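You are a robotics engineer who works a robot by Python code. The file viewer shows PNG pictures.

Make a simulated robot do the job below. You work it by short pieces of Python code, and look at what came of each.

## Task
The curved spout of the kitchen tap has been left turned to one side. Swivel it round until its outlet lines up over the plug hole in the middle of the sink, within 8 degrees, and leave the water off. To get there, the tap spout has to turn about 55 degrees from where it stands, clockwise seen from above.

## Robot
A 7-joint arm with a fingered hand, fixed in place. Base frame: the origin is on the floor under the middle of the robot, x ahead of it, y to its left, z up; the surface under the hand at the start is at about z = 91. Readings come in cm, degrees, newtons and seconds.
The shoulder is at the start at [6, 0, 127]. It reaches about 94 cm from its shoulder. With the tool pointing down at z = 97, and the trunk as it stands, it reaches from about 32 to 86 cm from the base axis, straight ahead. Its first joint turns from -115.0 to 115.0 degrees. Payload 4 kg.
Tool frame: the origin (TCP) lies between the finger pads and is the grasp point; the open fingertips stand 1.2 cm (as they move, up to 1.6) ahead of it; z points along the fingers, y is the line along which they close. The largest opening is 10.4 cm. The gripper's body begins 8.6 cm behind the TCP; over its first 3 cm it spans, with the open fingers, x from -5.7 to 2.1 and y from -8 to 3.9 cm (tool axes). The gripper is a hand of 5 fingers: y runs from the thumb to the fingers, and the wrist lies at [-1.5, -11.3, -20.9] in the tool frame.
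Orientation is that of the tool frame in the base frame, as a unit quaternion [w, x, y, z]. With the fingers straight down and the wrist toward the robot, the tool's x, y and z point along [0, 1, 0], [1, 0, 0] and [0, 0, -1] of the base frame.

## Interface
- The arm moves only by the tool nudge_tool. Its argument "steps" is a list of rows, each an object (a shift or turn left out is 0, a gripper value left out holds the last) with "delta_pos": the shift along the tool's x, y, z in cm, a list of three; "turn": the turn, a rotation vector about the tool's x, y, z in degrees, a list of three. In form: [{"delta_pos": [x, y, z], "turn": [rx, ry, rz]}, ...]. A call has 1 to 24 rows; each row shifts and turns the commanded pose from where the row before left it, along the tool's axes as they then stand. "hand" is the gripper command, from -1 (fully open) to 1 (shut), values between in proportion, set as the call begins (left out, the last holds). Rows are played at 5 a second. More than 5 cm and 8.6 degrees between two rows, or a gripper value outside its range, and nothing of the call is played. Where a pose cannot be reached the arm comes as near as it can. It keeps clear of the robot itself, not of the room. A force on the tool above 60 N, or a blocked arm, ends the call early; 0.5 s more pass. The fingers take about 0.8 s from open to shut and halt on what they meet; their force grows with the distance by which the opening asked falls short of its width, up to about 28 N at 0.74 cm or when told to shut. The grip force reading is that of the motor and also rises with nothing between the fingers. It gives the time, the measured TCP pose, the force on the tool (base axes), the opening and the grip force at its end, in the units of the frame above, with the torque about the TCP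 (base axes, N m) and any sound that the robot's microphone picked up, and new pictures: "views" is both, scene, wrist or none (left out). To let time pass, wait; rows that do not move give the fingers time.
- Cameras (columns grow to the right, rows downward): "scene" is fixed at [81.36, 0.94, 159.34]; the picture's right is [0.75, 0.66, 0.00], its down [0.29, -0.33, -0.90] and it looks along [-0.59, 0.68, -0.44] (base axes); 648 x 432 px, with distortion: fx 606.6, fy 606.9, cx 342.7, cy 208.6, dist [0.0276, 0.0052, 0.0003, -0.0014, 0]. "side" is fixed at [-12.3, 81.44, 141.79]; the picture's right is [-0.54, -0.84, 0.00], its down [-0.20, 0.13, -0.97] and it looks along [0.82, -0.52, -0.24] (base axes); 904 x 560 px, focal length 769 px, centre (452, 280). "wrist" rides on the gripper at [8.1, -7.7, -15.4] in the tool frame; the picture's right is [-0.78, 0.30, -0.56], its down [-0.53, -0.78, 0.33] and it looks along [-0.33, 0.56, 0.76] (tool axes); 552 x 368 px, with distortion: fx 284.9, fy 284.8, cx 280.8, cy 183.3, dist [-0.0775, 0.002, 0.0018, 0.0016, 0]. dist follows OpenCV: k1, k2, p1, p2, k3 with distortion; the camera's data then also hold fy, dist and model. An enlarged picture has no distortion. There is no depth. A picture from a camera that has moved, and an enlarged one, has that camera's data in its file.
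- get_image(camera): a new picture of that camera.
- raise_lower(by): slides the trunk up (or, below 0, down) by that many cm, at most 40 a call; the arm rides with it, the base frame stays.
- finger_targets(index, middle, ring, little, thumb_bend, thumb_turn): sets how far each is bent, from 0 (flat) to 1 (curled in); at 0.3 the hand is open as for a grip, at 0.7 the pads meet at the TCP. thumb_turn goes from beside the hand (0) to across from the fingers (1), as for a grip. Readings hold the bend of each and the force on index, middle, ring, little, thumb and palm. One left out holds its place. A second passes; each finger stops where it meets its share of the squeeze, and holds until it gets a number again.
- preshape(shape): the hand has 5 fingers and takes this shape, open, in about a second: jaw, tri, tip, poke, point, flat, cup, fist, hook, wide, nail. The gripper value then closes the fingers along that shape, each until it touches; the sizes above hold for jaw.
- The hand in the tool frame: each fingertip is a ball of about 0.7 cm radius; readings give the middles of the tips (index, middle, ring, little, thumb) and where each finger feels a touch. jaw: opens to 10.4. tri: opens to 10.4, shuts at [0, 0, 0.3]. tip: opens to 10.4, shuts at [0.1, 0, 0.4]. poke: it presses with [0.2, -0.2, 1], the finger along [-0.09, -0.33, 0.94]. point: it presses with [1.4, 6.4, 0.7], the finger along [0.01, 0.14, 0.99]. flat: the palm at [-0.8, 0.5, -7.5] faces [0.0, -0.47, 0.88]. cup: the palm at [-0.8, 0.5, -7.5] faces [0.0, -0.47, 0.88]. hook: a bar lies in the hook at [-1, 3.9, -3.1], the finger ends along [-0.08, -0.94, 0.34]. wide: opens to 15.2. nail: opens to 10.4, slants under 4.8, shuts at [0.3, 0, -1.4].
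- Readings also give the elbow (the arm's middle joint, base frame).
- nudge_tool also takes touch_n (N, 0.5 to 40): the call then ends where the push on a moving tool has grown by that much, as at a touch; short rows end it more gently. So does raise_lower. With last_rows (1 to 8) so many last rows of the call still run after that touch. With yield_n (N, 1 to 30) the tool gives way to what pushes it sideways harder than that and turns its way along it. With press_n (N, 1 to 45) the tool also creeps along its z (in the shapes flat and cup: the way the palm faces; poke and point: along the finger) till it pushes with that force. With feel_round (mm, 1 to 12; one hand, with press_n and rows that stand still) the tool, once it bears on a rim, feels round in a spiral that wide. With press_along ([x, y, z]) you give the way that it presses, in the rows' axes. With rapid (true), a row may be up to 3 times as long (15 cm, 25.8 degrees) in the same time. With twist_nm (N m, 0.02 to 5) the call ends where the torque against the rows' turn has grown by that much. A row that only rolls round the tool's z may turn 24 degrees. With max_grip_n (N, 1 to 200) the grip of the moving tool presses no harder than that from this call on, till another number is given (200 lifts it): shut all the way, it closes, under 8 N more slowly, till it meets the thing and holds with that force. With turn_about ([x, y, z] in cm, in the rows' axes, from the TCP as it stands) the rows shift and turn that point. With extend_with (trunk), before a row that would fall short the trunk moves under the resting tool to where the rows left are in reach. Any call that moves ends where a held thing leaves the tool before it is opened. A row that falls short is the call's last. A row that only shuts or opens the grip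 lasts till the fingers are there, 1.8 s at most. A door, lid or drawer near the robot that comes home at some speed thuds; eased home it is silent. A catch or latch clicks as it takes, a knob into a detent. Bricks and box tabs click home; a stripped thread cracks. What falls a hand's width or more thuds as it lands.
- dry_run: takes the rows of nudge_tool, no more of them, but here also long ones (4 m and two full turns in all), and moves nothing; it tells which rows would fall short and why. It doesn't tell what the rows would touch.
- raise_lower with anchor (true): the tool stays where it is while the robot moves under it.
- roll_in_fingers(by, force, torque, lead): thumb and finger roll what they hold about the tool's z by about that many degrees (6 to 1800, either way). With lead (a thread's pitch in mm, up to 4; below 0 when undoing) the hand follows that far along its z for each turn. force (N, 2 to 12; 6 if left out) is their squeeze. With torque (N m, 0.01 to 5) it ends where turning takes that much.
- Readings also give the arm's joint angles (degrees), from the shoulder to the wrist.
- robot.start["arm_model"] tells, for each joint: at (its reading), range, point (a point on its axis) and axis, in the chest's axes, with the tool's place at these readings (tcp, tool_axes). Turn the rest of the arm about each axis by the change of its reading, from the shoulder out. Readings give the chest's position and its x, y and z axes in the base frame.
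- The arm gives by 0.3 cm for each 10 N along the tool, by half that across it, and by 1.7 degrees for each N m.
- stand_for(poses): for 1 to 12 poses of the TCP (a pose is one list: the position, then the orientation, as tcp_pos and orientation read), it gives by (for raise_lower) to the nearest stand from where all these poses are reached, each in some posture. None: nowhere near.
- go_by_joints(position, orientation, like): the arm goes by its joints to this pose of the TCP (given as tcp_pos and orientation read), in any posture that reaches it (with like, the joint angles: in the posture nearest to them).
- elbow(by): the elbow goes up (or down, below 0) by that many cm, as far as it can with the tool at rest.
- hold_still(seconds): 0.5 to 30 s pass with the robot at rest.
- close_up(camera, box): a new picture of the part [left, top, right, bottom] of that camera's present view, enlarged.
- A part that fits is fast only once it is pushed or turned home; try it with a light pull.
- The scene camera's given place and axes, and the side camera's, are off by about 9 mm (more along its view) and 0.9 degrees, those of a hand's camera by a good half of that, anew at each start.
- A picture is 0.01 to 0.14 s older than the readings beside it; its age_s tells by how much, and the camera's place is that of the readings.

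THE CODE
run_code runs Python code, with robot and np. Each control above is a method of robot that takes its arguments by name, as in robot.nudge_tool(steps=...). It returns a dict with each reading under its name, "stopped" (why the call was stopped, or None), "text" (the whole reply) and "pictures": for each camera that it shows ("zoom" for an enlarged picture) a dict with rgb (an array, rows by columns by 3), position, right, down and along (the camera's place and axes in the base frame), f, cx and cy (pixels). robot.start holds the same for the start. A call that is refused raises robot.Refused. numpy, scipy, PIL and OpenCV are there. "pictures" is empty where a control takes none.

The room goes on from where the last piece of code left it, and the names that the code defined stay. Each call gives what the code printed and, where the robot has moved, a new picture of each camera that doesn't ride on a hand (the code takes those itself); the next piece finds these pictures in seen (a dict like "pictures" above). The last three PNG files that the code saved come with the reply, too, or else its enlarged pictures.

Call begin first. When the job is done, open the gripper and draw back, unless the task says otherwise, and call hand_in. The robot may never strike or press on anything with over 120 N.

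Request:
begin()

```text
The code runs in /workdir/runs/start0.
t: 0.0
tcp_pos: [46.51, 30.36, 136.61]
orientation: [0.001, 0.707, 0.707, 0.001]
ft_force: [-0.3, -0.2, 0.0]
torque: [0.0, 0.01, -0.03]
grip_width: 10.37
finger_force: 0.1
shape: jaw
bend: [0.3, 0.3, 0.3, 0.3, 0.3, 0.97]
finger forces: [0.0, 0.0, 0.0, 0.0, 0.1, 0.1]
fingertips: [[0.58, 5.82, 0.31], [-1.04, 5.83, 0.37], [-2.72, 5.87, -0.06], [-4.35, 5.73, -1.95], [-0.01, -5.88, 0.21]]
joint angles: [-13.5, 11.8, 37.1, 86.5, -38.9, 62.5, 60.4]
elbow: [13.01, 1.78, 161.09]
trunk travel left (down, up): [-85.0, 14.0]
chest position: [0.05, 0.15, 126.97]
chest axes: [[1.0, 0.0, -0.0009], [0.0, 1.0, -0.0013], [0.0009, 0.0013, 1.0]]
at 0 s; pictures: scene, side
```

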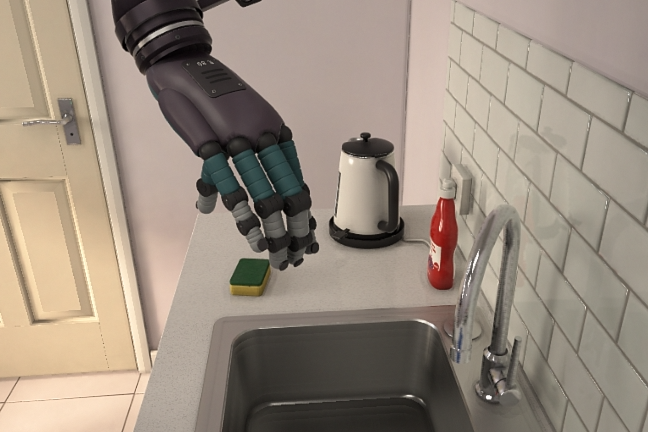

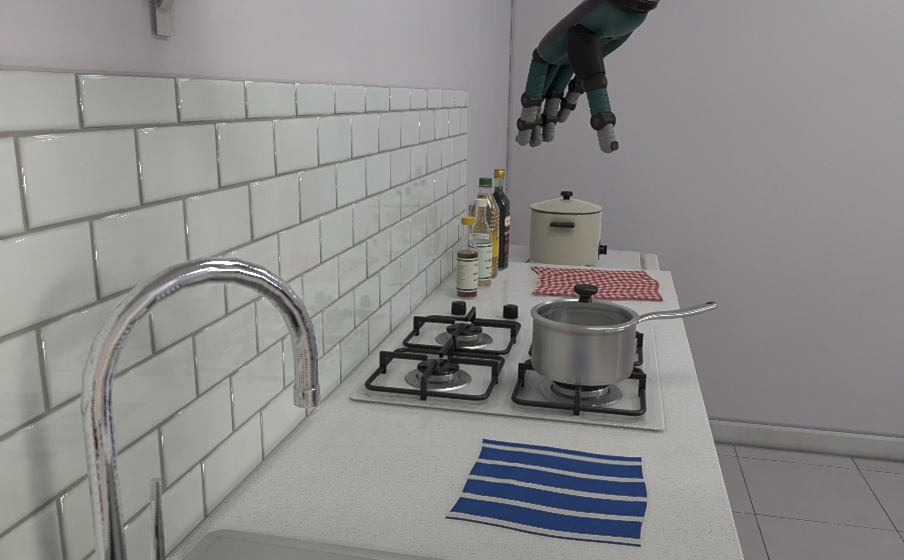

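```python
print(robot.start.keys())
print(robot.start['arm_model'])
for k,v in robot.start['pictures'].items():
    print(k,{a:b for a,b in v.items() if a!='rgb'})
from PIL import Image
r=robot.get_image(camera='wrist')
print(r['text'])
w=r['pictures']['wrist']
print({a:b for a,b in w.items() if a!='rgb'})
Image.fromarray(w['rgb']).resize((1104,736),Image.LANCZOS).save('w.png')
```

```text
dict_keys(['stopped', 'text', 't', 'tcp_pos', 'orientation', 'ft_force', 'torque', 'grip_width', 'finger_force', 'shape', 'bend', 'finger forces', 'fingertips', 'joint angles', 'elbow', 'trunk travel left (down, up)', 'chest position', 'chest axes', 'pictures', 'arm_model'])
{'at': [-13.52, 11.83, 37.13, 86.54, -38.86, 62.47, 60.37], 'range': [[-112.0, 112.0], [-18.0, 155.0], [-147.0, 147.0], [2.0, 152.0], [-164.0, 164.0], [-115.0, 115.0], [-172.0, 172.0]], 'point': [[5.89, -0.16, -9.98], [5.88, -0.17, 0.02], [7.97, 0.32, 10.3], [12.83, 1.46, 34.28], [19.87, 10.09, 33.13], [34.83, 28.44, 30.69], [39.05, 28.45, 25.11]], 'axis': [[0.0009, 0.0013, -1.0], [-0.2337, 0.9723, 0.0011], [0.1984, 0.0466, 0.979], [-0.7609, 0.6369, 0.1239], [0.6286, 0.7709, -0.1025], [-0.6934, 0.4959, -0.5228], [0.6029, 0.0019, -0.7978]], 'slides': [False, False, False, False, False, False, False], 'tcp': [46.2, 29.99, 9.79], 'tool_axes': [[0.0002, 1.0, 0.0025], [1.0, -0.0002, 0.0013], [0.0013, 0.0025, -1.0]]}
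scene {'position': array([ 81.36,   0.94, 159.34]), 'right': array([0.7537, 0.6572, 0.    ]), 'down': array([ 0.2885, -0.3308, -0.8985]), 'along': array([-0.5905,  0.6772, -0.4389]), 'f': 606.6, 'cx': 342.7, 'cy': 208.6, 'fy': 606.9, 'dist': array([ 0.0276,  0.0052,  0.0003, -0.0014,  0.    ]), 'model': 'radial', 'age_s': 0.102}
wrist {'position': array([ 38.76,  38.36, 152.16]), 'right': array([ 0.2953, -0.7763,  0.557 ]), 'down': array([-0.7787, -0.5333, -0.3306]), 'along': array([ 0.5536, -0.336 , -0.762 ]), 'f': 284.9, 'cx': 280.8, 'cy': 183.3, 'fy': 284.8, 'dist': array([-0.0775,  0.002 ,  0.0018,  0.0016,  0.    ]), 'model': 'radial', 'age_s': 0.036}
side {'position': array([-12.3 ,  81.44, 141.79]), 'right': array([-0.5367, -0.8438,  0.    ]), 'down': array([-0.203 ,  0.1291, -0.9706]), 'along': array([ 0.819 , -0.5209, -0.2406]), 'f': 769.3, 'cx': 452.0, 'cy': 280.0, 'age_s': 0.129}
taken
{'position': array([ 38.76,  38.36, 152.16]), 'right': array([ 0.2953, -0.7763,  0.557 ]), 'down': array([-0.7787, -0.5333, -0.3306]), 'along': array([ 0.5536, -0.336 , -0.762 ]), 'f': 284.9, 'cx': 280.8, 'cy': 183.3, 'fy': 284.8, 'dist': array([-0.0775,  0.002 ,  0.0018,  0.0016,  0.    ]), 'model': 'radial', 'age_s': 0.036}
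at 0 s; pictures: w.png
```

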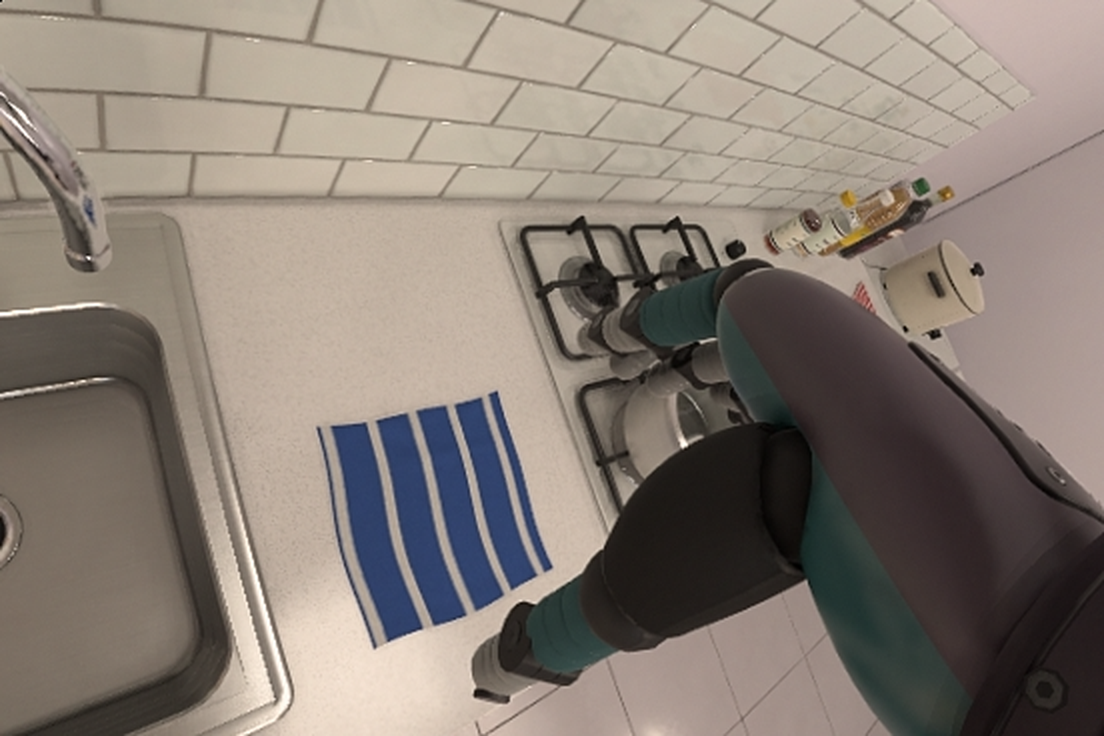

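```python
import cv2
from scipy.spatial.transform import Rotation as Rot
np.set_printoptions(precision=2,suppress=True)
def K(c): return np.array([[c['f'],0,c['cx']],[0,c.get('fy',c['f']),c['cy']],[0,0,1.]])
def D(c): return np.array(c.get('dist',np.zeros(5)),float)
def ray(c,u,v):
    p=cv2.undistortPoints(np.array([[[u,v]]],float),K(c),D(c))[0,0]
    d=p[0]*np.array(c['right'])+p[1]*np.array(c['down'])+np.array(c['along'])
    return np.array(c['position'],float),d/np.linalg.norm(d)
def proj(c,P):
    P=np.atleast_2d(P).astype(float)
    R=np.array([c['right'],c['down'],c['along']])
    Q=(P-c['position'])@R.T
    return cv2.projectPoints(Q,np.zeros(3),np.zeros(3),K(c),D(c))[0][:,0]
def tri(obs):
    A=np.zeros((3,3));b=np.zeros(3)
    for c,u,v in obs:
        o,d=ray(c,u,v);M=np.eye(3)-np.outer(d,d);A+=M;b+=M@o
    P=np.linalg.solve(A,b)
    return P,[np.linalg.norm(np.cross(P-ray(*o)[0],ray(*o)[1])) for o in obs]
def onz(c,u,v,z):
    o,d=ray(c,u,v);return o+d*(z-o[2])/d[2]
S0=robot.start['pictures']['scene'];D0=robot.start['pictures']['side'];W0=w
print(tri([(S0,460,360),(D0,306,405),(W0,44,131)]))
print(tri([(S0,460,360),(D0,306,405)]))
print('top',tri([(S0,505,213),(D0,220,268)]))
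print('base',onz(S0,497,395,91))
for u,v in [(214,320),(440,306),(200,430)]: print(onz(S0,u,v,91))
for u,v in [(88,107),(147,352),(0,100),(250,102)]: print(onz(W0,u,v,91))
print('drain',onz(W0,-5,267,75))
z1=robot.close_up(camera='scene',box=[400,190,580,420])
z2=robot.close_up(camera='side',box=[40,230,380,560])
```

```text
(array([ 54.35,  54.72, 110.98]), [np.float64(0.8972202070362892), np.float64(1.3152845248834277), np.float64(0.42070377830181244)])
(array([ 54.41,  54.91, 111.07]), [np.float64(1.105539195372715), np.float64(1.1055391953726958)])
top (array([ 52.96,  63.54, 126.71]), [np.float64(0.14721232755019423), np.float64(0.14721232755018307)])
base [51.57 72.05 91.  ]
[ 2.4  55.05 91.  ]
[31.72 86.47 91.  ]
[22.2  37.03 91.  ]
[71.11 59.45 91.  ]
[35.04 24.41 91.  ]
[62.14 71.9  91.  ]
[101.45  30.16  91.  ]
drain [37.14 57.04 75.  ]
at 0 s; pictures: 003_zoom.png, 004_zoom.png
```

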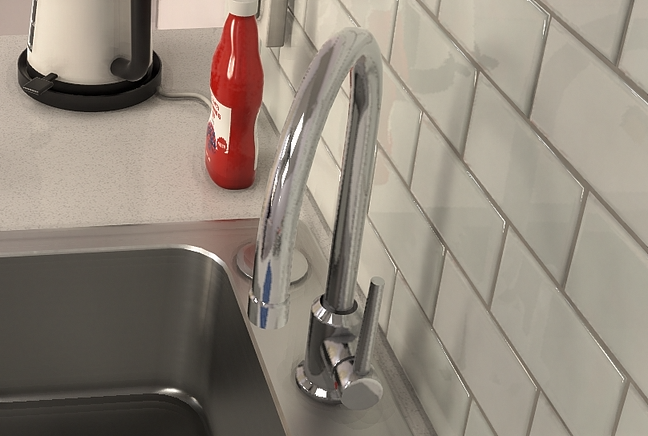

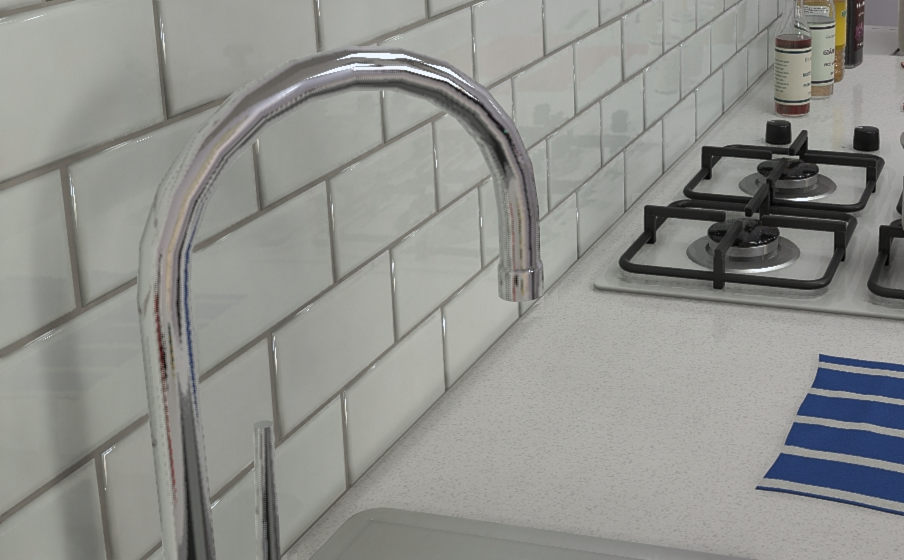

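```python
last=dict(robot.start)
def q2R(q): return Rot.from_quat([q[1],q[2],q[3],q[0]])
def R2q(R):
    q=R.as_quat();return [q[3],q[0],q[1],q[2]]
def HR(psi,th,roll=0):
    p,t=np.radians([psi,th])
    z=np.array([np.cos(t)*np.cos(p),np.cos(t)*np.sin(p),-np.sin(t)]);x=np.array([np.sin(t)*np.cos(p),np.sin(t)*np.sin(p),np.cos(t)])
    return Rot.from_matrix(np.c_[x,np.cross(z,x),z])*Rot.from_rotvec([0,0,np.radians(roll)])
def cur(): return np.array(last['tcp_pos'],float),q2R(last['orientation'])
def rows_from(poses,start=None):
    p,R=start or cur();rows=[]
    for p2,R2 in poses:
        rows.append({'delta_pos':[float(a) for a in R.inv().apply(np.array(p2)-p)],'turn':[float(a) for a in np.degrees((R.inv()*R2).as_rotvec())]})
        p,R=np.array(p2,float),R2
    return rows
def line(p2,R2,ds=3,da=6,start=None):
    p,R=start or cur();p2=np.array(p2,float);rv=(R.inv()*R2).as_rotvec()
    n=max(1,int(np.ceil(max(np.linalg.norm(p2-p)/ds,np.degrees(np.linalg.norm(rv))/da))))
    return [(p+(p2-p)*i/n,R*Rot.from_rotvec(rv*i/n)) for i in range(1,n+1)]
def brief(r):
    print({k:r.get(k) for k in ['t','stopped','tcp_pos','ft_force','torque','grip_width','finger_force','finger forces','joint angles','elbow']})
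def go(p2,R2,ds=3,da=6,**kw):
    global last
    rows=rows_from(line(p2,R2,ds,da))
    for i in range(0,len(rows),24):
        last=robot.nudge_tool(steps=rows[i:i+24],**kw)
        if last['stopped']: print(last['text']);break
    brief(last);return last
def wshot(name,s=2):
    c=robot.get_image(camera='wrist')['pictures']['wrist']
    Image.fromarray(c['rgb']).resize((552*s,368*s),Image.LANCZOS).save(name);return c
rows=rows_from(line([33,44,134],HR(85,35),4,7))
print(len(rows));print(robot.dry_run(steps=rows)['text'])
C=np.array([51.6,72.0])
def arc(a,r=17.4,z=114): return np.array([C[0]+r*np.cos(np.radians(a)),C[1]+r*np.sin(np.radians(a)),z])
ps=[([33,44,134],HR(85,35)),(arc(-81,27),HR(99,10))]+[(arc(a),HR(a+180,10)) for a in (-81,-95,-110,-125,-136)]+[(arc(-136,28),HR(44,10))]
print(robot.dry_run(steps=rows_from(ps))['text'])
```

```text
8
every row is in reach
fingertips at the last pose, as now bent (base frame): [[38.6, 43.9, 134.4], [38.7, 43.0, 133.0], [38.5, 41.7, 131.8], [38.1, 39.4, 131.7], [26.9, 44.5, 134.0]]
would fall short: row 4, 5, 6, 7, 8 (row 4: the arm would meet the robot's body; short by 4.3 cm and 14.0 degrees; another posture of the arm reaches the last pose; with extend_with the robot looks for a place from which the rows are in reach)
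fingertips at the last pose, as now bent (base frame): [[35.5, 48.5, 114.7], [35.5, 48.3, 113.0], [35.0, 47.8, 111.4], [33.3, 46.5, 110.2], [27.3, 56.8, 114.1]]
at 0 s; pictures: scene, side
```

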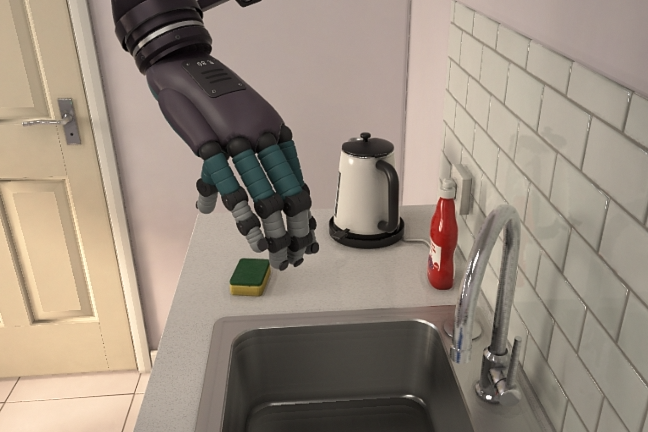

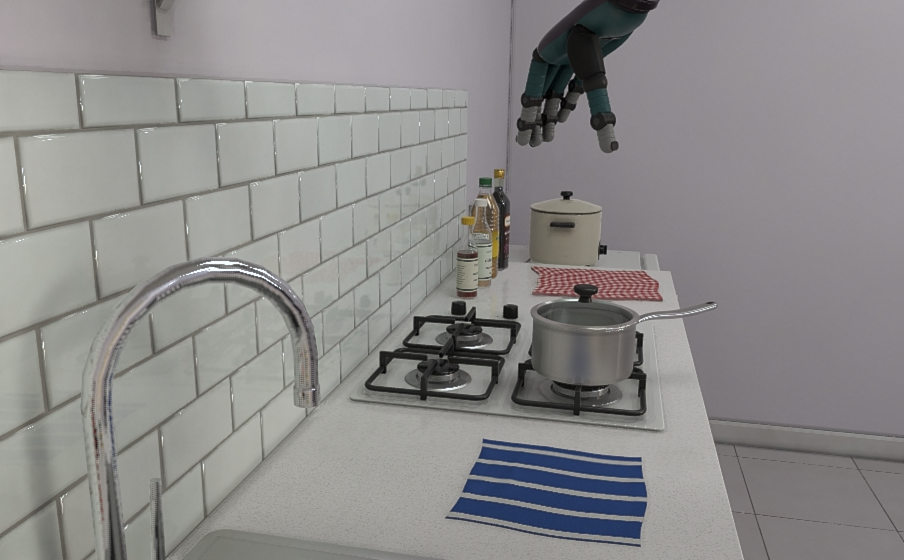

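```python
go([33,42,135],HR(88,38))
W1=wshot('w1.png')
```

```text
{'t': 3.3, 'stopped': None, 'tcp_pos': [32.84, 41.82, 135.17], 'ft_force': [0.6, -0.2, -0.1], 'torque': [0.03, -0.02, 0.0], 'grip_width': 10.37, 'finger_force': 0.1, 'finger forces': [0.0, 0.0, 0.1, 0.0, 0.1, 0.1], 'joint angles': [0.6, -8.5, 54.9, 119.9, -39.6, 7.4, 115.3], 'elbow': [0.73, 0.42, 161.44]}
at 3 s; pictures: scene, side, w1.png
```

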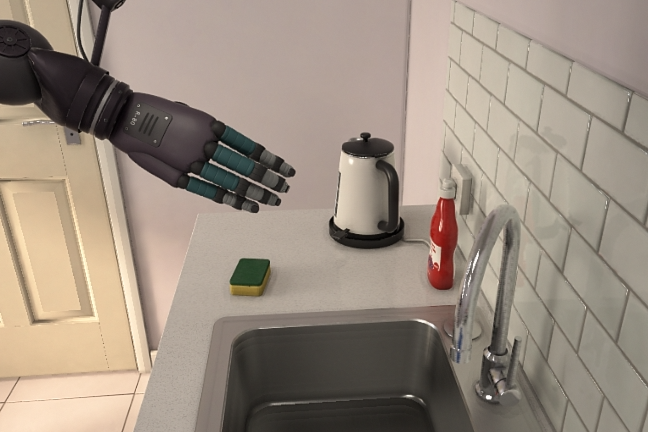

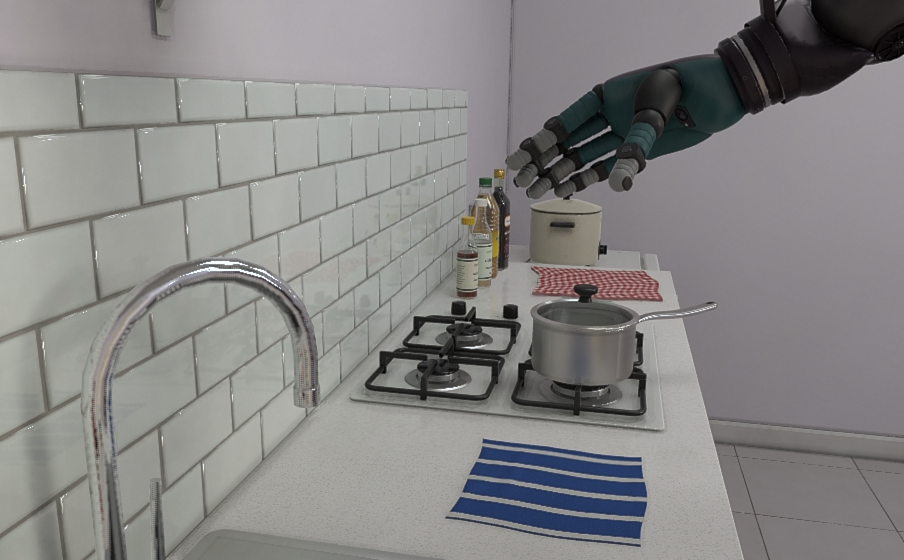

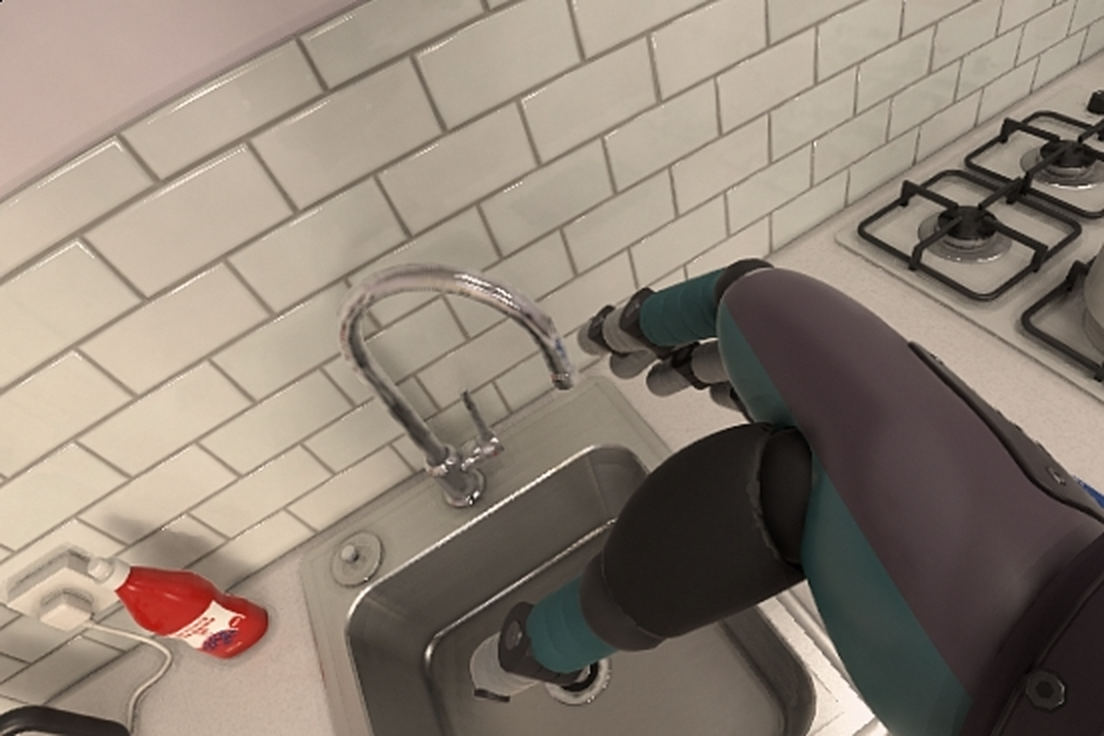

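```python
Z1=robot.close_up(camera='wrist',box=[150,115,330,275])['pictures']['zoom']
print(robot.dry_run(steps=rows_from(line([32,42,132],HR(85,65))))['text'])
go([32,42,132],HR(85,65))
W2=wshot('w2.png')
Image.fromarray(Z1['rgb']).save('z1.png')
```

```text
every row is in reach
fingertips at the last pose, as now bent (base frame): [[37.8, 42.2, 131.9], [37.8, 40.7, 131.1], [37.6, 39.0, 130.8], [37.2, 36.9, 131.9], [26.1, 42.6, 131.8]]
{'t': 5.0, 'stopped': None, 'tcp_pos': [32.05, 41.89, 132.03], 'ft_force': [1.0, -0.3, -0.3], 'torque': [0.01, 0.01, 0.01], 'grip_width': 10.37, 'finger_force': 0.0, 'finger forces': [0.0, 0.0, 0.1, 0.0, 0.0, 0.0], 'joint angles': [-8.6, 8.0, 63.6, 105.3, -52.1, 49.4, 111.1], 'elbow': [10.86, 0.83, 161.56]}
at 5 s; pictures: scene, side, w2.png, z1.png
```

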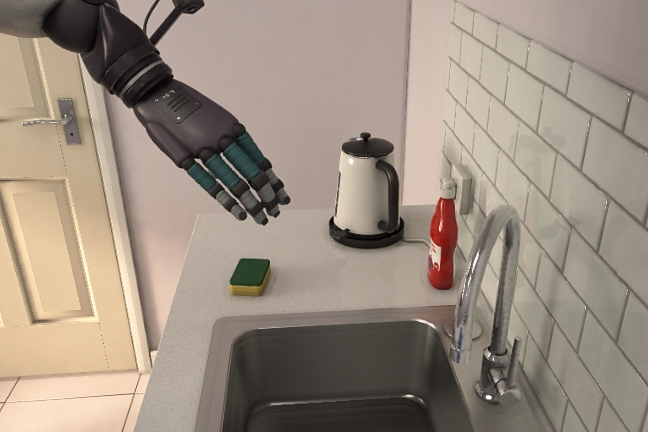

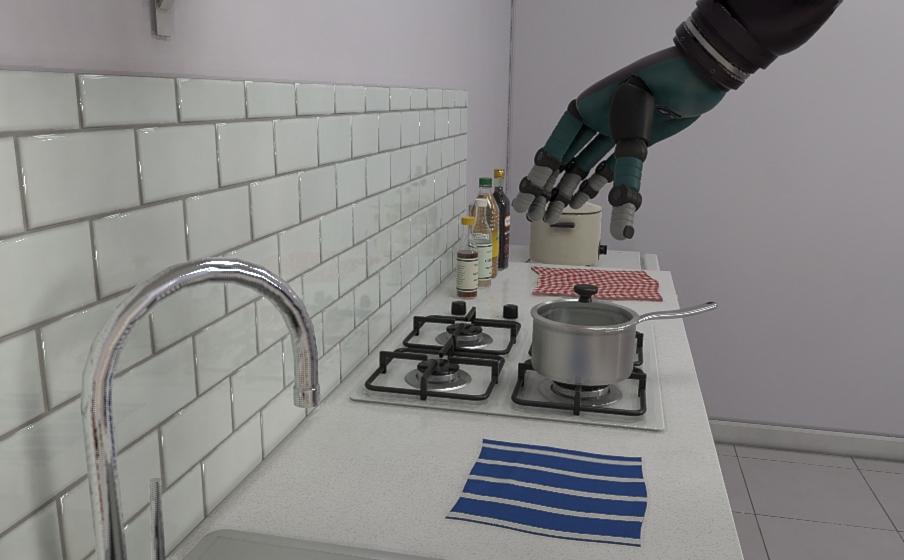

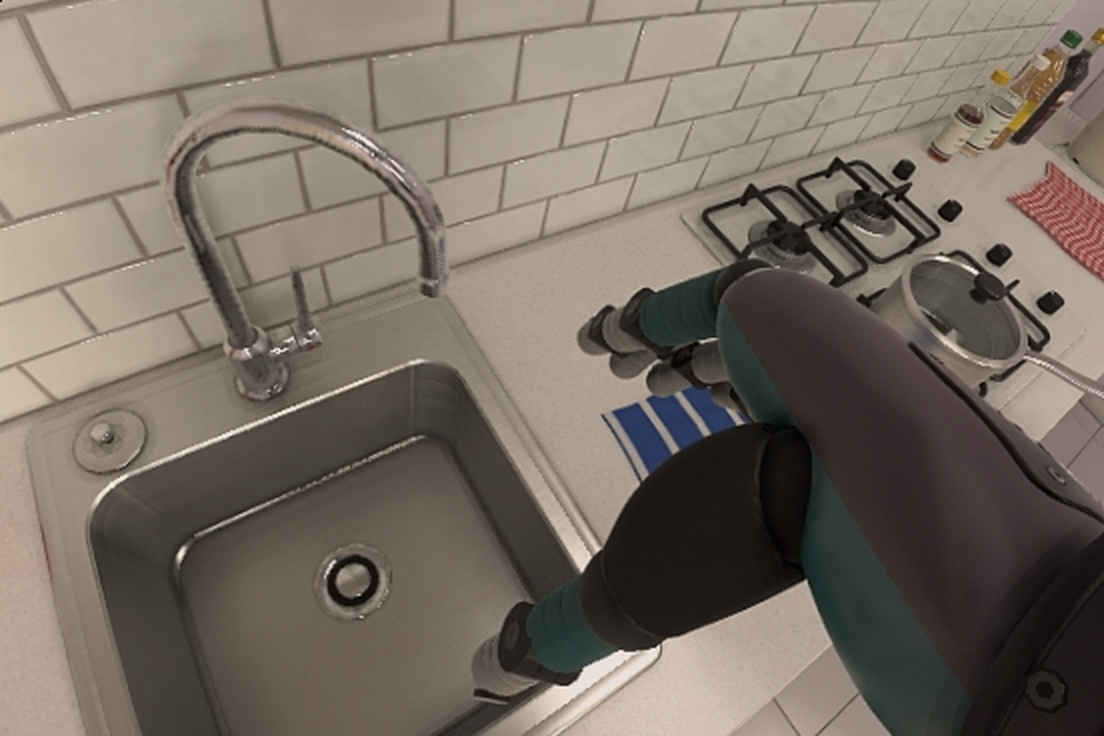

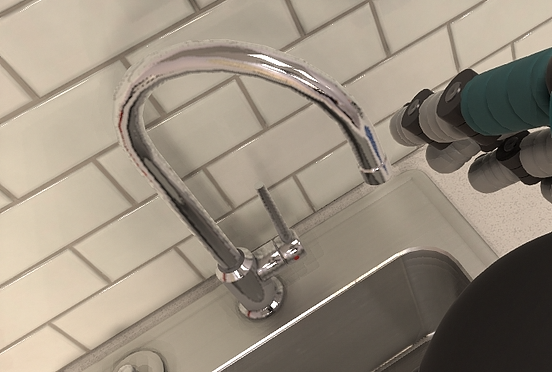

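```python
Z2=robot.close_up(camera='wrist',box=[60,130,270,320])['pictures']['zoom']
print(Z2['rgb'].shape)
print(robot.dry_run(steps=rows_from(line([46,36,130],HR(112,55))))['text'])
go([46,36,130],HR(112,55))
W3=wshot('w3.png')
Image.fromarray(Z2['rgb']).resize((Z2['rgb'].shape[1]*2,Z2['rgb'].shape[0]*2),Image.LANCZOS).save('z2.png')
```

```text
(372, 552, 3)
every row is in reach
fingertips at the last pose, as now bent (base frame): [[51.0, 38.9, 130.0], [51.6, 37.8, 128.9], [52.2, 36.3, 128.3], [52.9, 34.0, 128.9], [40.4, 34.0, 129.7]]
{'t': 7.6, 'stopped': None, 'tcp_pos': [45.74, 36.17, 129.83], 'ft_force': [0.9, -0.5, -0.1], 'torque': [-0.04, 0.0, 0.02], 'grip_width': 10.38, 'finger_force': 0.0, 'finger forces': [0.0, 0.1, 0.1, 0.1, 0.0, 0.0], 'joint angles': [28.6, 32.9, 78.3, 102.8, -32.5, 23.8, 47.9], 'elbow': [22.68, -9.34, 156.35]}
at 8 s; pictures: scene, side, w3.png, z2.png
```

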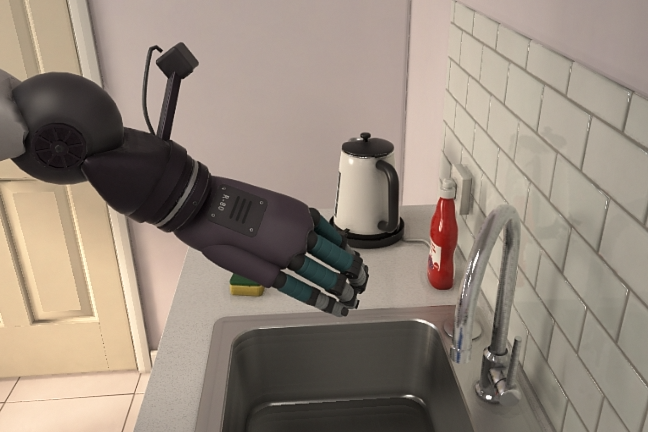

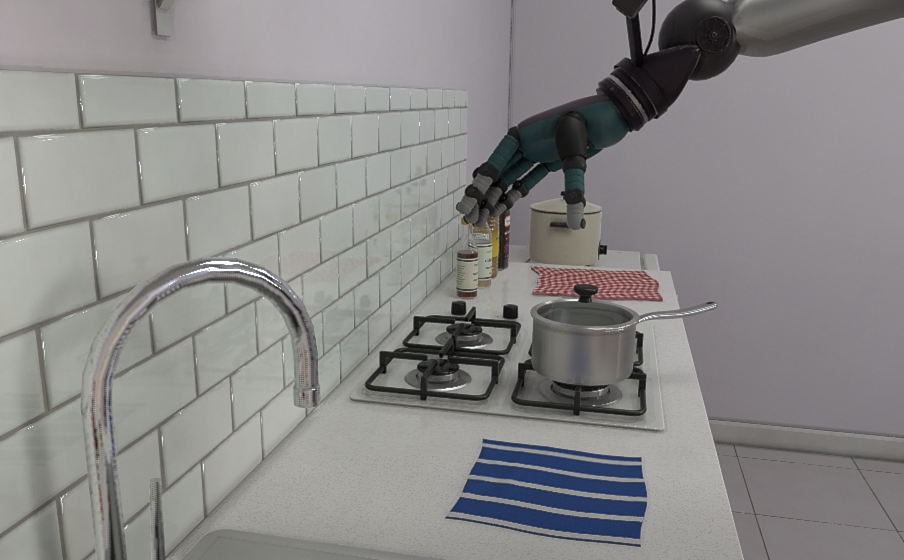

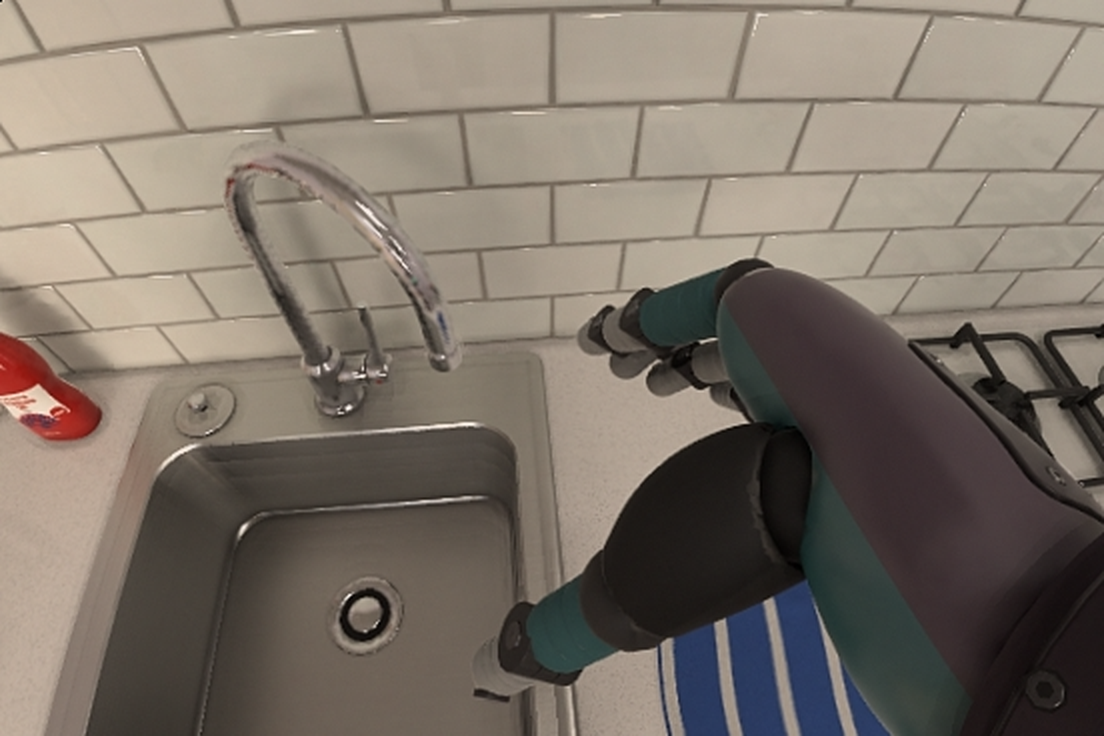

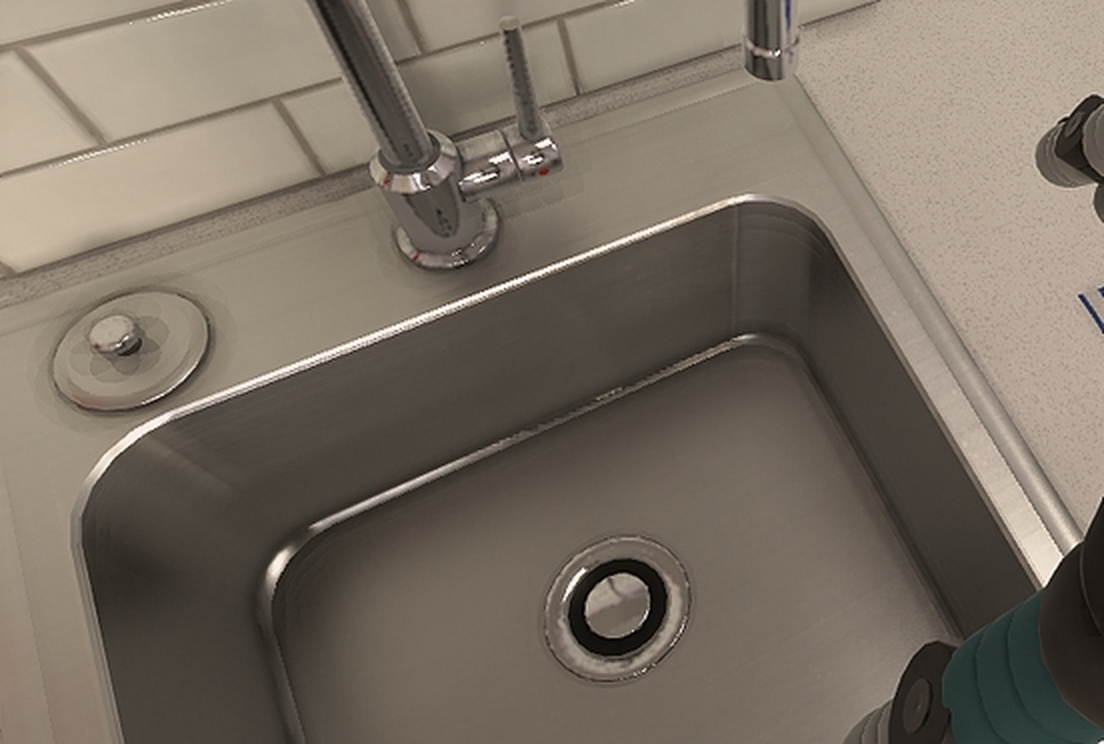

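```python
h=lambda c,u,v:(c,(u-.5)/2,(v-.5)/2)
print('drain',tri([h(W2,353,581),h(W3,365,615),h(W1,577,672)]))
print('drain',tri([h(W2,353,581),h(W3,365,615)]))
print('base',tri([h(W1,463,486),h(W2,262,378),h(W3,340,397)]))
print('collar',tri([h(W1,442,459),h(W2,246,342),h(W3,321,361)]))
print('outlet',tri([h(W0,88,259),h(W1,565,382),h(W2,433,287),h(W3,446,360)]))
print('lever top',tri([h(W1,465,394),h(W2,295,270),h(W3,363,310)]))
for th in (10,20,30,40):
  for h0,h1 in ((99,44),(105,70),(90,90),(99,60)):
    ps=[(arc(-81,27,118),HR(h0,th))]+[(arc(-81-55*s,17.4,115),HR(h0+(h1-h0)*s,th)) for s in (0,.25,.5,.75,1)]
    ps.append((ps[-1][0]-8*ps[-1][1].apply([0,0,1]),ps[-1][1]))
    print(th,h0,h1,robot.dry_run(steps=rows_from(ps))['text'].split('\n')[0])
```

```text
drain (array([35.89, 59.24, 71.87]), [np.float64(0.45993206342720094), np.float64(0.1512878457462709), np.float64(0.5592720973161991)])
drain (array([36.06, 59.03, 73.12]), [np.float64(0.12291936020556916), np.float64(0.12291936020557023)])
base (array([50.88, 73.61, 91.01]), [np.float64(0.10825432404885106), np.float64(0.13529955285860462), np.float64(0.18897249967439192)])
collar (array([50.96, 73.45, 98.08]), [np.float64(0.10528417440712788), np.float64(0.1555775222849259), np.float64(0.053930390783634874)])
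outlet (array([ 54.3 ,  54.61, 110.91]), [np.float64(0.08273813550137248), np.float64(0.28819027618125037), np.float64(0.17142993537982412), np.float64(0.09432057674610407)])
lever top (array([ 55.61,  68.71, 105.73]), [np.float64(0.2583913005054944), np.float64(0.32639523799156506), np.float64(0.06946835881233462)])
10 99 44 every row is in reach
10 105 70 every row is in reach
10 90 90 every row is in reach
10 99 60 every row is in reach
20 99 44 every row is in reach
20 105 70 every row is in reach
20 90 90 every row is in reach
20 99 60 every row is in reach
30 99 44 every row is in reach
30 105 70 every row is in reach
30 90 90 every row is in reach
30 99 60 every row is in reach
40 99 44 every row is in reach
40 105 70 every row is in reach
40 90 90 every row is in reach
40 99 60 every row is in reach
at 8 s; pictures: scene, side
```

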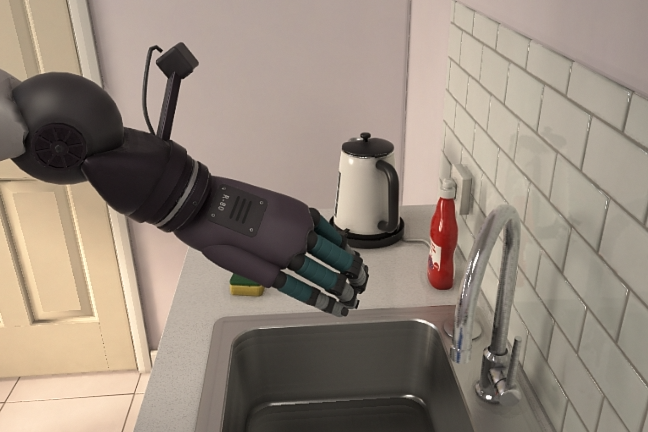

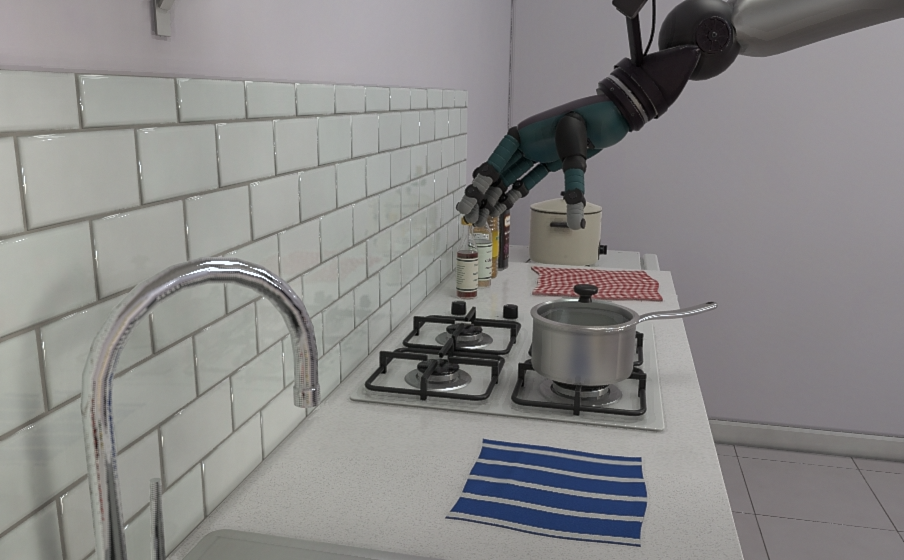

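```python
C=np.array([50.92,73.5]);RS=19.2
def model(a,zc=117.0):
    P=[arc(a,0,z) for z in np.arange(91,zc,2.)]
    P+=[arc(a,RS/2-RS/2*np.cos(t),zc+RS/2*np.sin(t)) for t in np.linspace(0,np.pi,19)]
    P+=[arc(a,RS,z) for z in np.linspace(zc,111,4)]
    return np.array(P)
def overlay(c,a,name,s=2,extra=()):
    im=np.array(Image.fromarray(c['rgb']).resize((c['rgb'].shape[1]*s,c['rgb'].shape[0]*s),Image.LANCZOS))
    for u,v in proj(c,model(a)): cv2.circle(im,(int(round(u*s+(s-1)/2)),int(round(v*s+(s-1)/2))),2,(0,255,0),-1)
    for P in extra:
        u,v=proj(c,P)[0];cv2.circle(im,(int(round(u*s+(s-1)/2)),int(round(v*s+(s-1)/2))),3,(255,0,0),-1)
    Image.fromarray(im).save(name)
overlay(W2,-79.9,'o2.png')
G=arc(-79.9,18.7,119);RG=HR(100,18)
pre=G-9*RG.apply([0,0,1])
print(pre,robot.dry_run(steps=rows_from(line(pre,RG)))['text'])
go(pre,RG,ds=2.5,da=5)
W4=robot.get_image(camera='wrist')['pictures']['wrist']
overlay(W4,-79.9,'o4.png',extra=[G])
```

```text
[ 55.69  46.66 121.78] every row is in reach
fingertips at the last pose, as now bent (base frame): [[61.5, 48.2, 122.4], [61.7, 47.8, 120.7], [61.8, 46.9, 119.2], [62.0, 44.6, 118.4], [50.0, 45.8, 121.8]]
{'t': 9.7, 'stopped': None, 'tcp_pos': [55.9, 46.59, 121.93], 'ft_force': [-0.4, 0.2, -0.5], 'torque': [0.0, -0.02, 0.02], 'grip_width': 10.38, 'finger_force': 0.2, 'finger forces': [0.0, 0.0, 0.1, 0.0, 0.0, 0.0], 'joint angles': [8.1, 62.0, 59.4, 92.1, -33.2, -14.8, 55.1], 'elbow': [36.81, -4.54, 143.25]}
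at 10 s; pictures: scene, side, o2.png, o4.png
```

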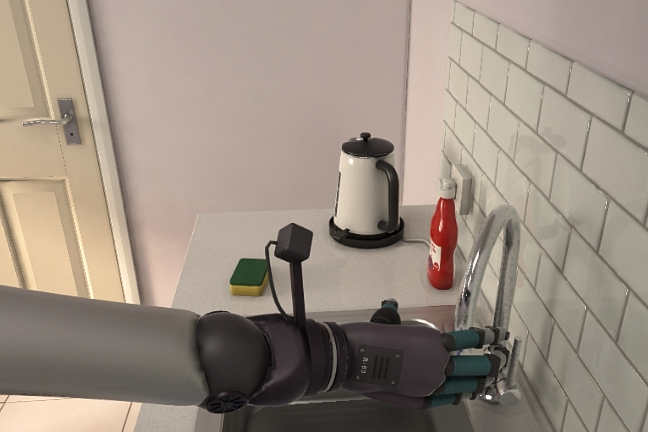

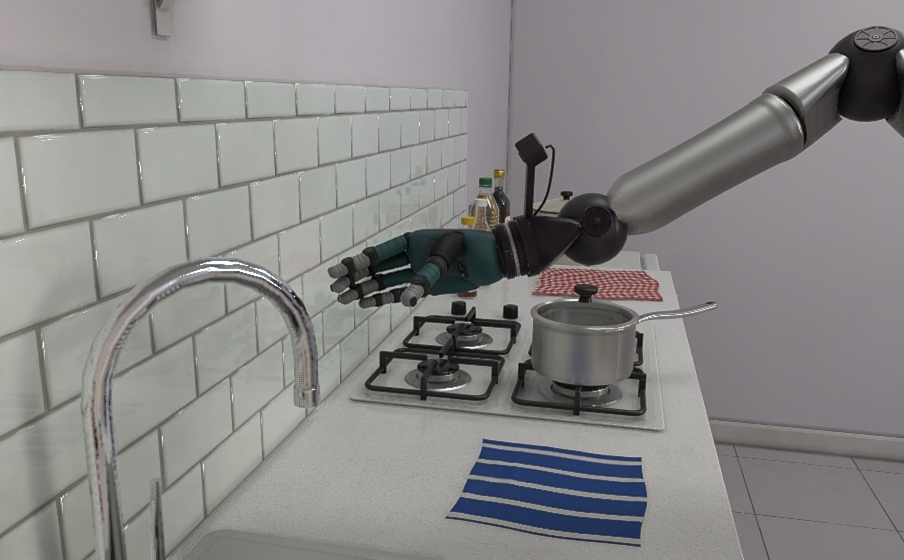

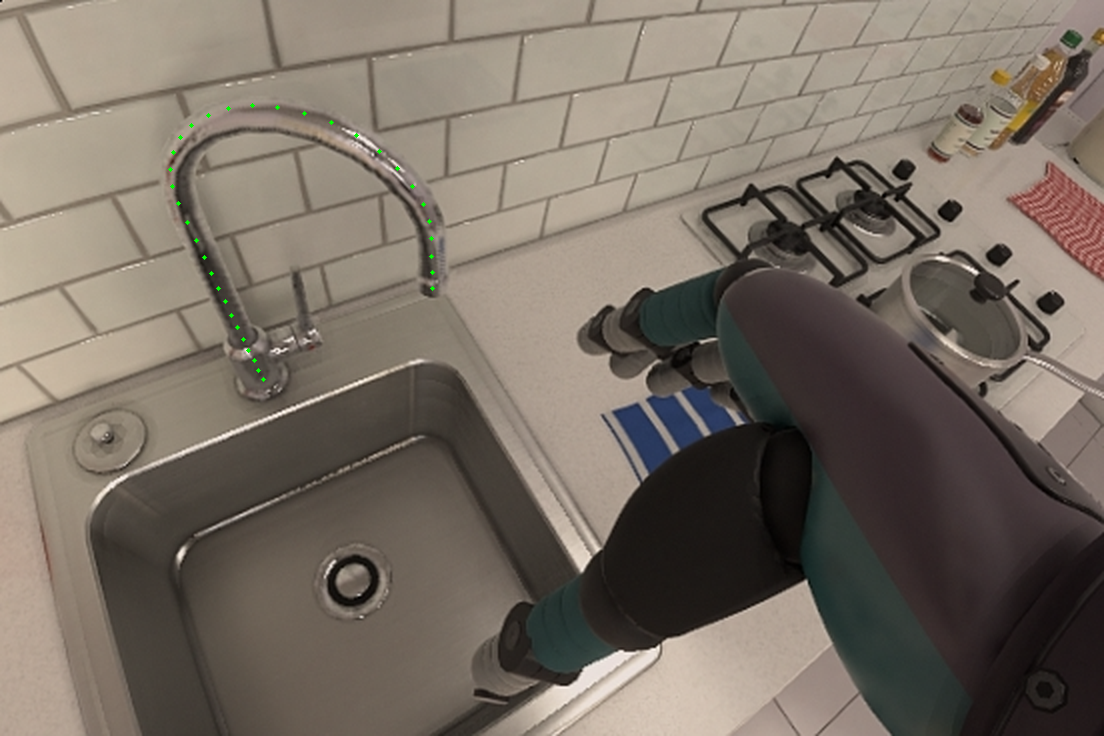

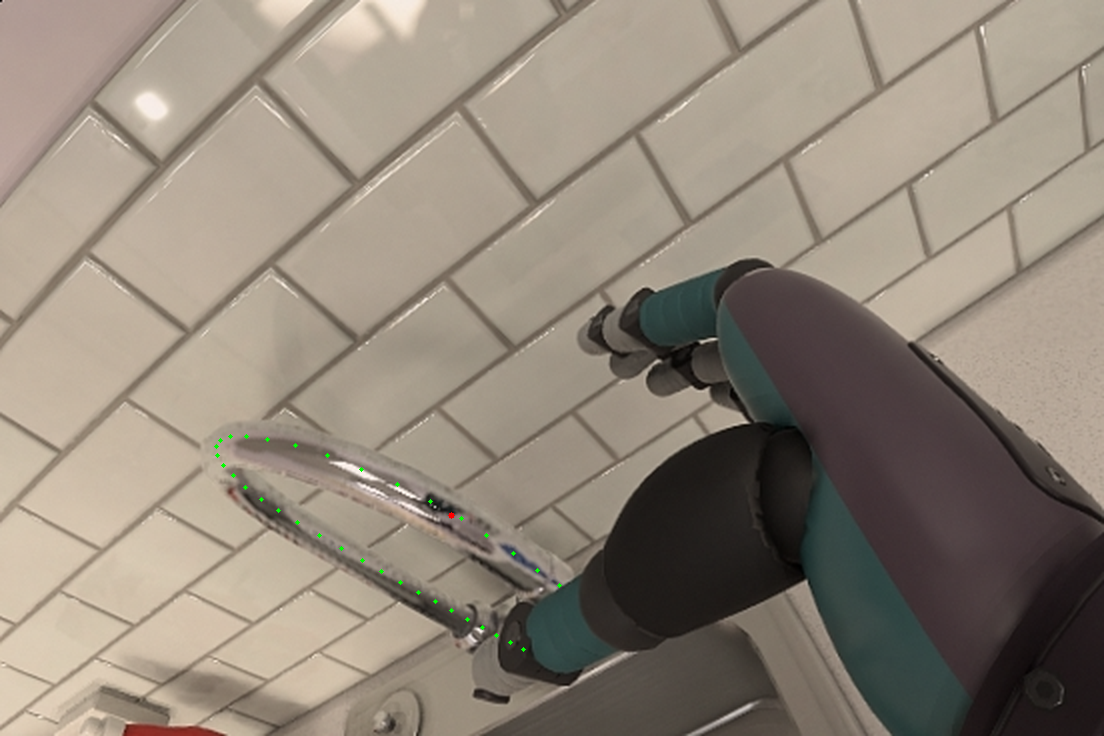

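```python
G=arc(-79.9,18.5,118.3)
go(G,RG,ds=1,da=4,touch_n=4)
W5=robot.get_image(camera='wrist')['pictures']['wrist']
overlay(W5,-79.9,'o5.png',extra=[G])
```

```text
{'t': 14.1, 'stopped': None, 'tcp_pos': [54.16, 55.51, 118.23], 'ft_force': [0.2, 1.0, -0.3], 'torque': [-0.04, 0.03, -0.01], 'grip_width': 10.38, 'finger_force': 0.0, 'finger forces': [0.0, 0.0, 0.0, 0.1, 0.0, 0.0], 'joint angles': [-8.6, 65.1, 50.4, 83.2, -23.6, -20.5, 51.8], 'elbow': [37.66, 4.72, 141.89]}
at 14 s; pictures: scene, side, o5.png
```

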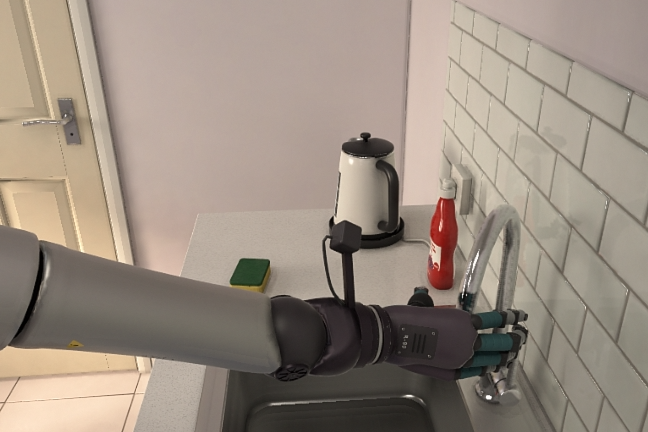

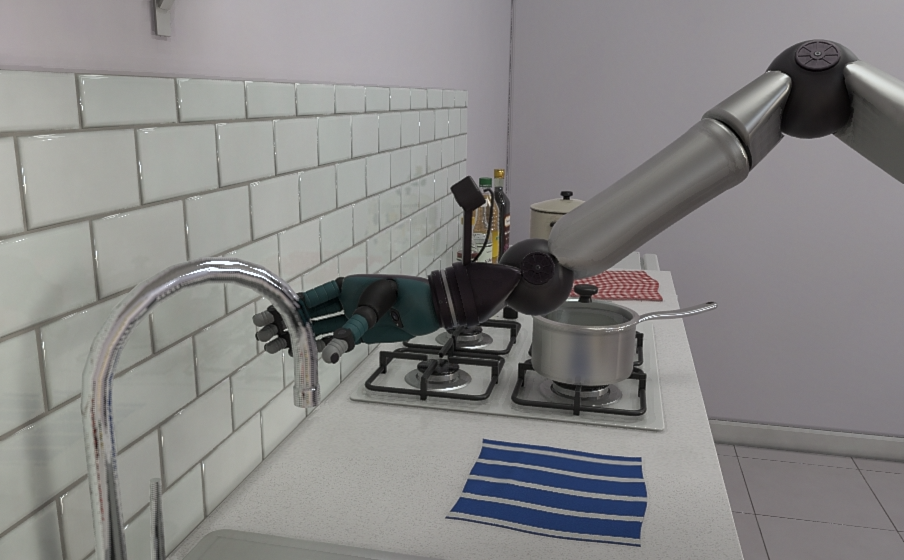

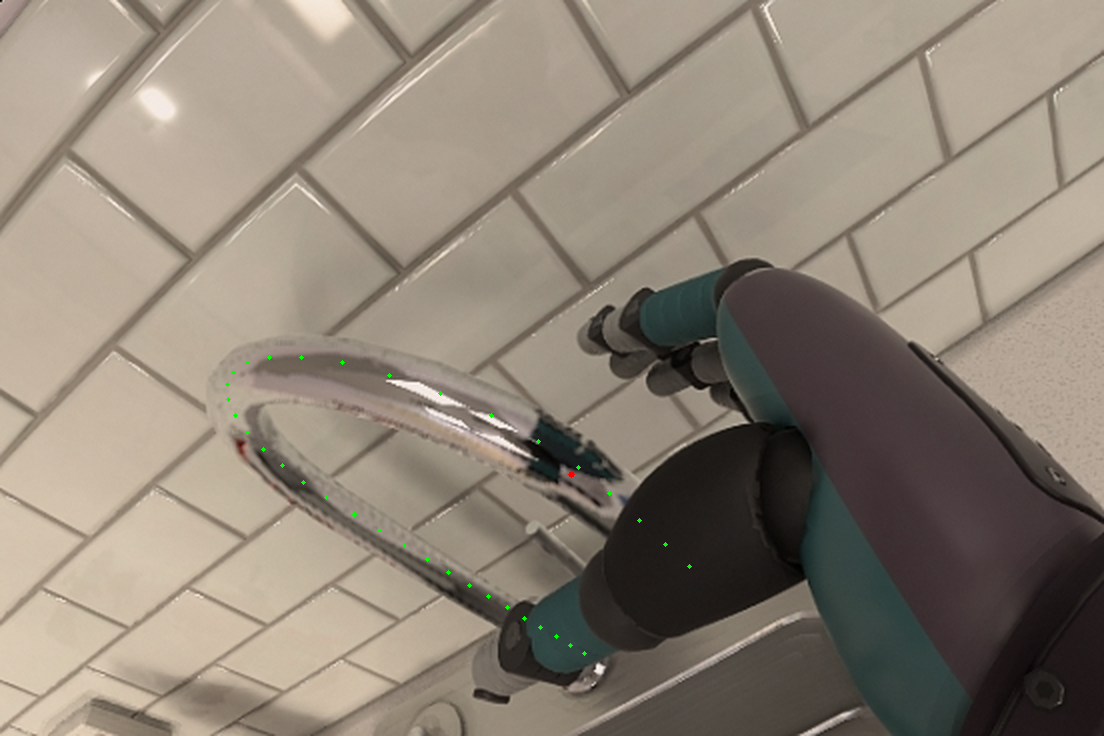

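```python
last=robot.nudge_tool(steps=[{}]*8,hand=1,max_grip_n=10)
print(last['text'])
W6=robot.get_image(camera='wrist')['pictures']['wrist']
overlay(W6,-79.9,'o6.png',extra=[G])
z=robot.close_up(camera='side',box=[220,240,460,420])
Image.fromarray(z['pictures']['zoom']['rgb']).save('zs.png')
```

```text
t: 19.2
tcp_pos: [54.09, 55.59, 118.25]
orientation: [-0.451, 0.517, 0.619, 0.381]
ft_force: [-0.4, 3.0, 0.6]
mean force: [-0.15, 0.69, 0.1]
torque: [-0.03, -0.07, -0.04]
grip_width: 1.02
finger_force: 10.6
shape: jaw
bend: [0.69, 0.68, 0.65, 0.71, 0.63, 1.0]
finger forces: [5.8, 1.5, 0.1, 1.5, 9.8, 0.1]
fingertips: [[0.67, 0.8, 0.44], [-1.12, 1.11, 0.4], [-2.71, 1.55, -0.07], [-4.33, 0.59, -1.25], [0.1, -1.58, 0.31]]
touch: [[0.68, 0.67, -0.39], [-1.1, 0.56, -0.02], -, [-4.19, 0.32, -0.78], [0.02, -1.37, -0.42]]
joint angles: [-8.8, 65.1, 50.2, 83.2, -23.4, -20.6, 51.7]
elbow: [37.32, 4.96, 141.76]
joints allow a turn about the tool's z of: [130.0, -130.0]
trunk travel left (down, up): [-85.0, 14.0]
chest position: [0.22, 0.26, 126.93]
chest axes: [[1.0, 0.0, -0.0018], [0.0, 1.0, -0.0021], [0.0018, 0.0021, 1.0]]
at 19 s; pictures: scene, side, o6.png, zs.png
```

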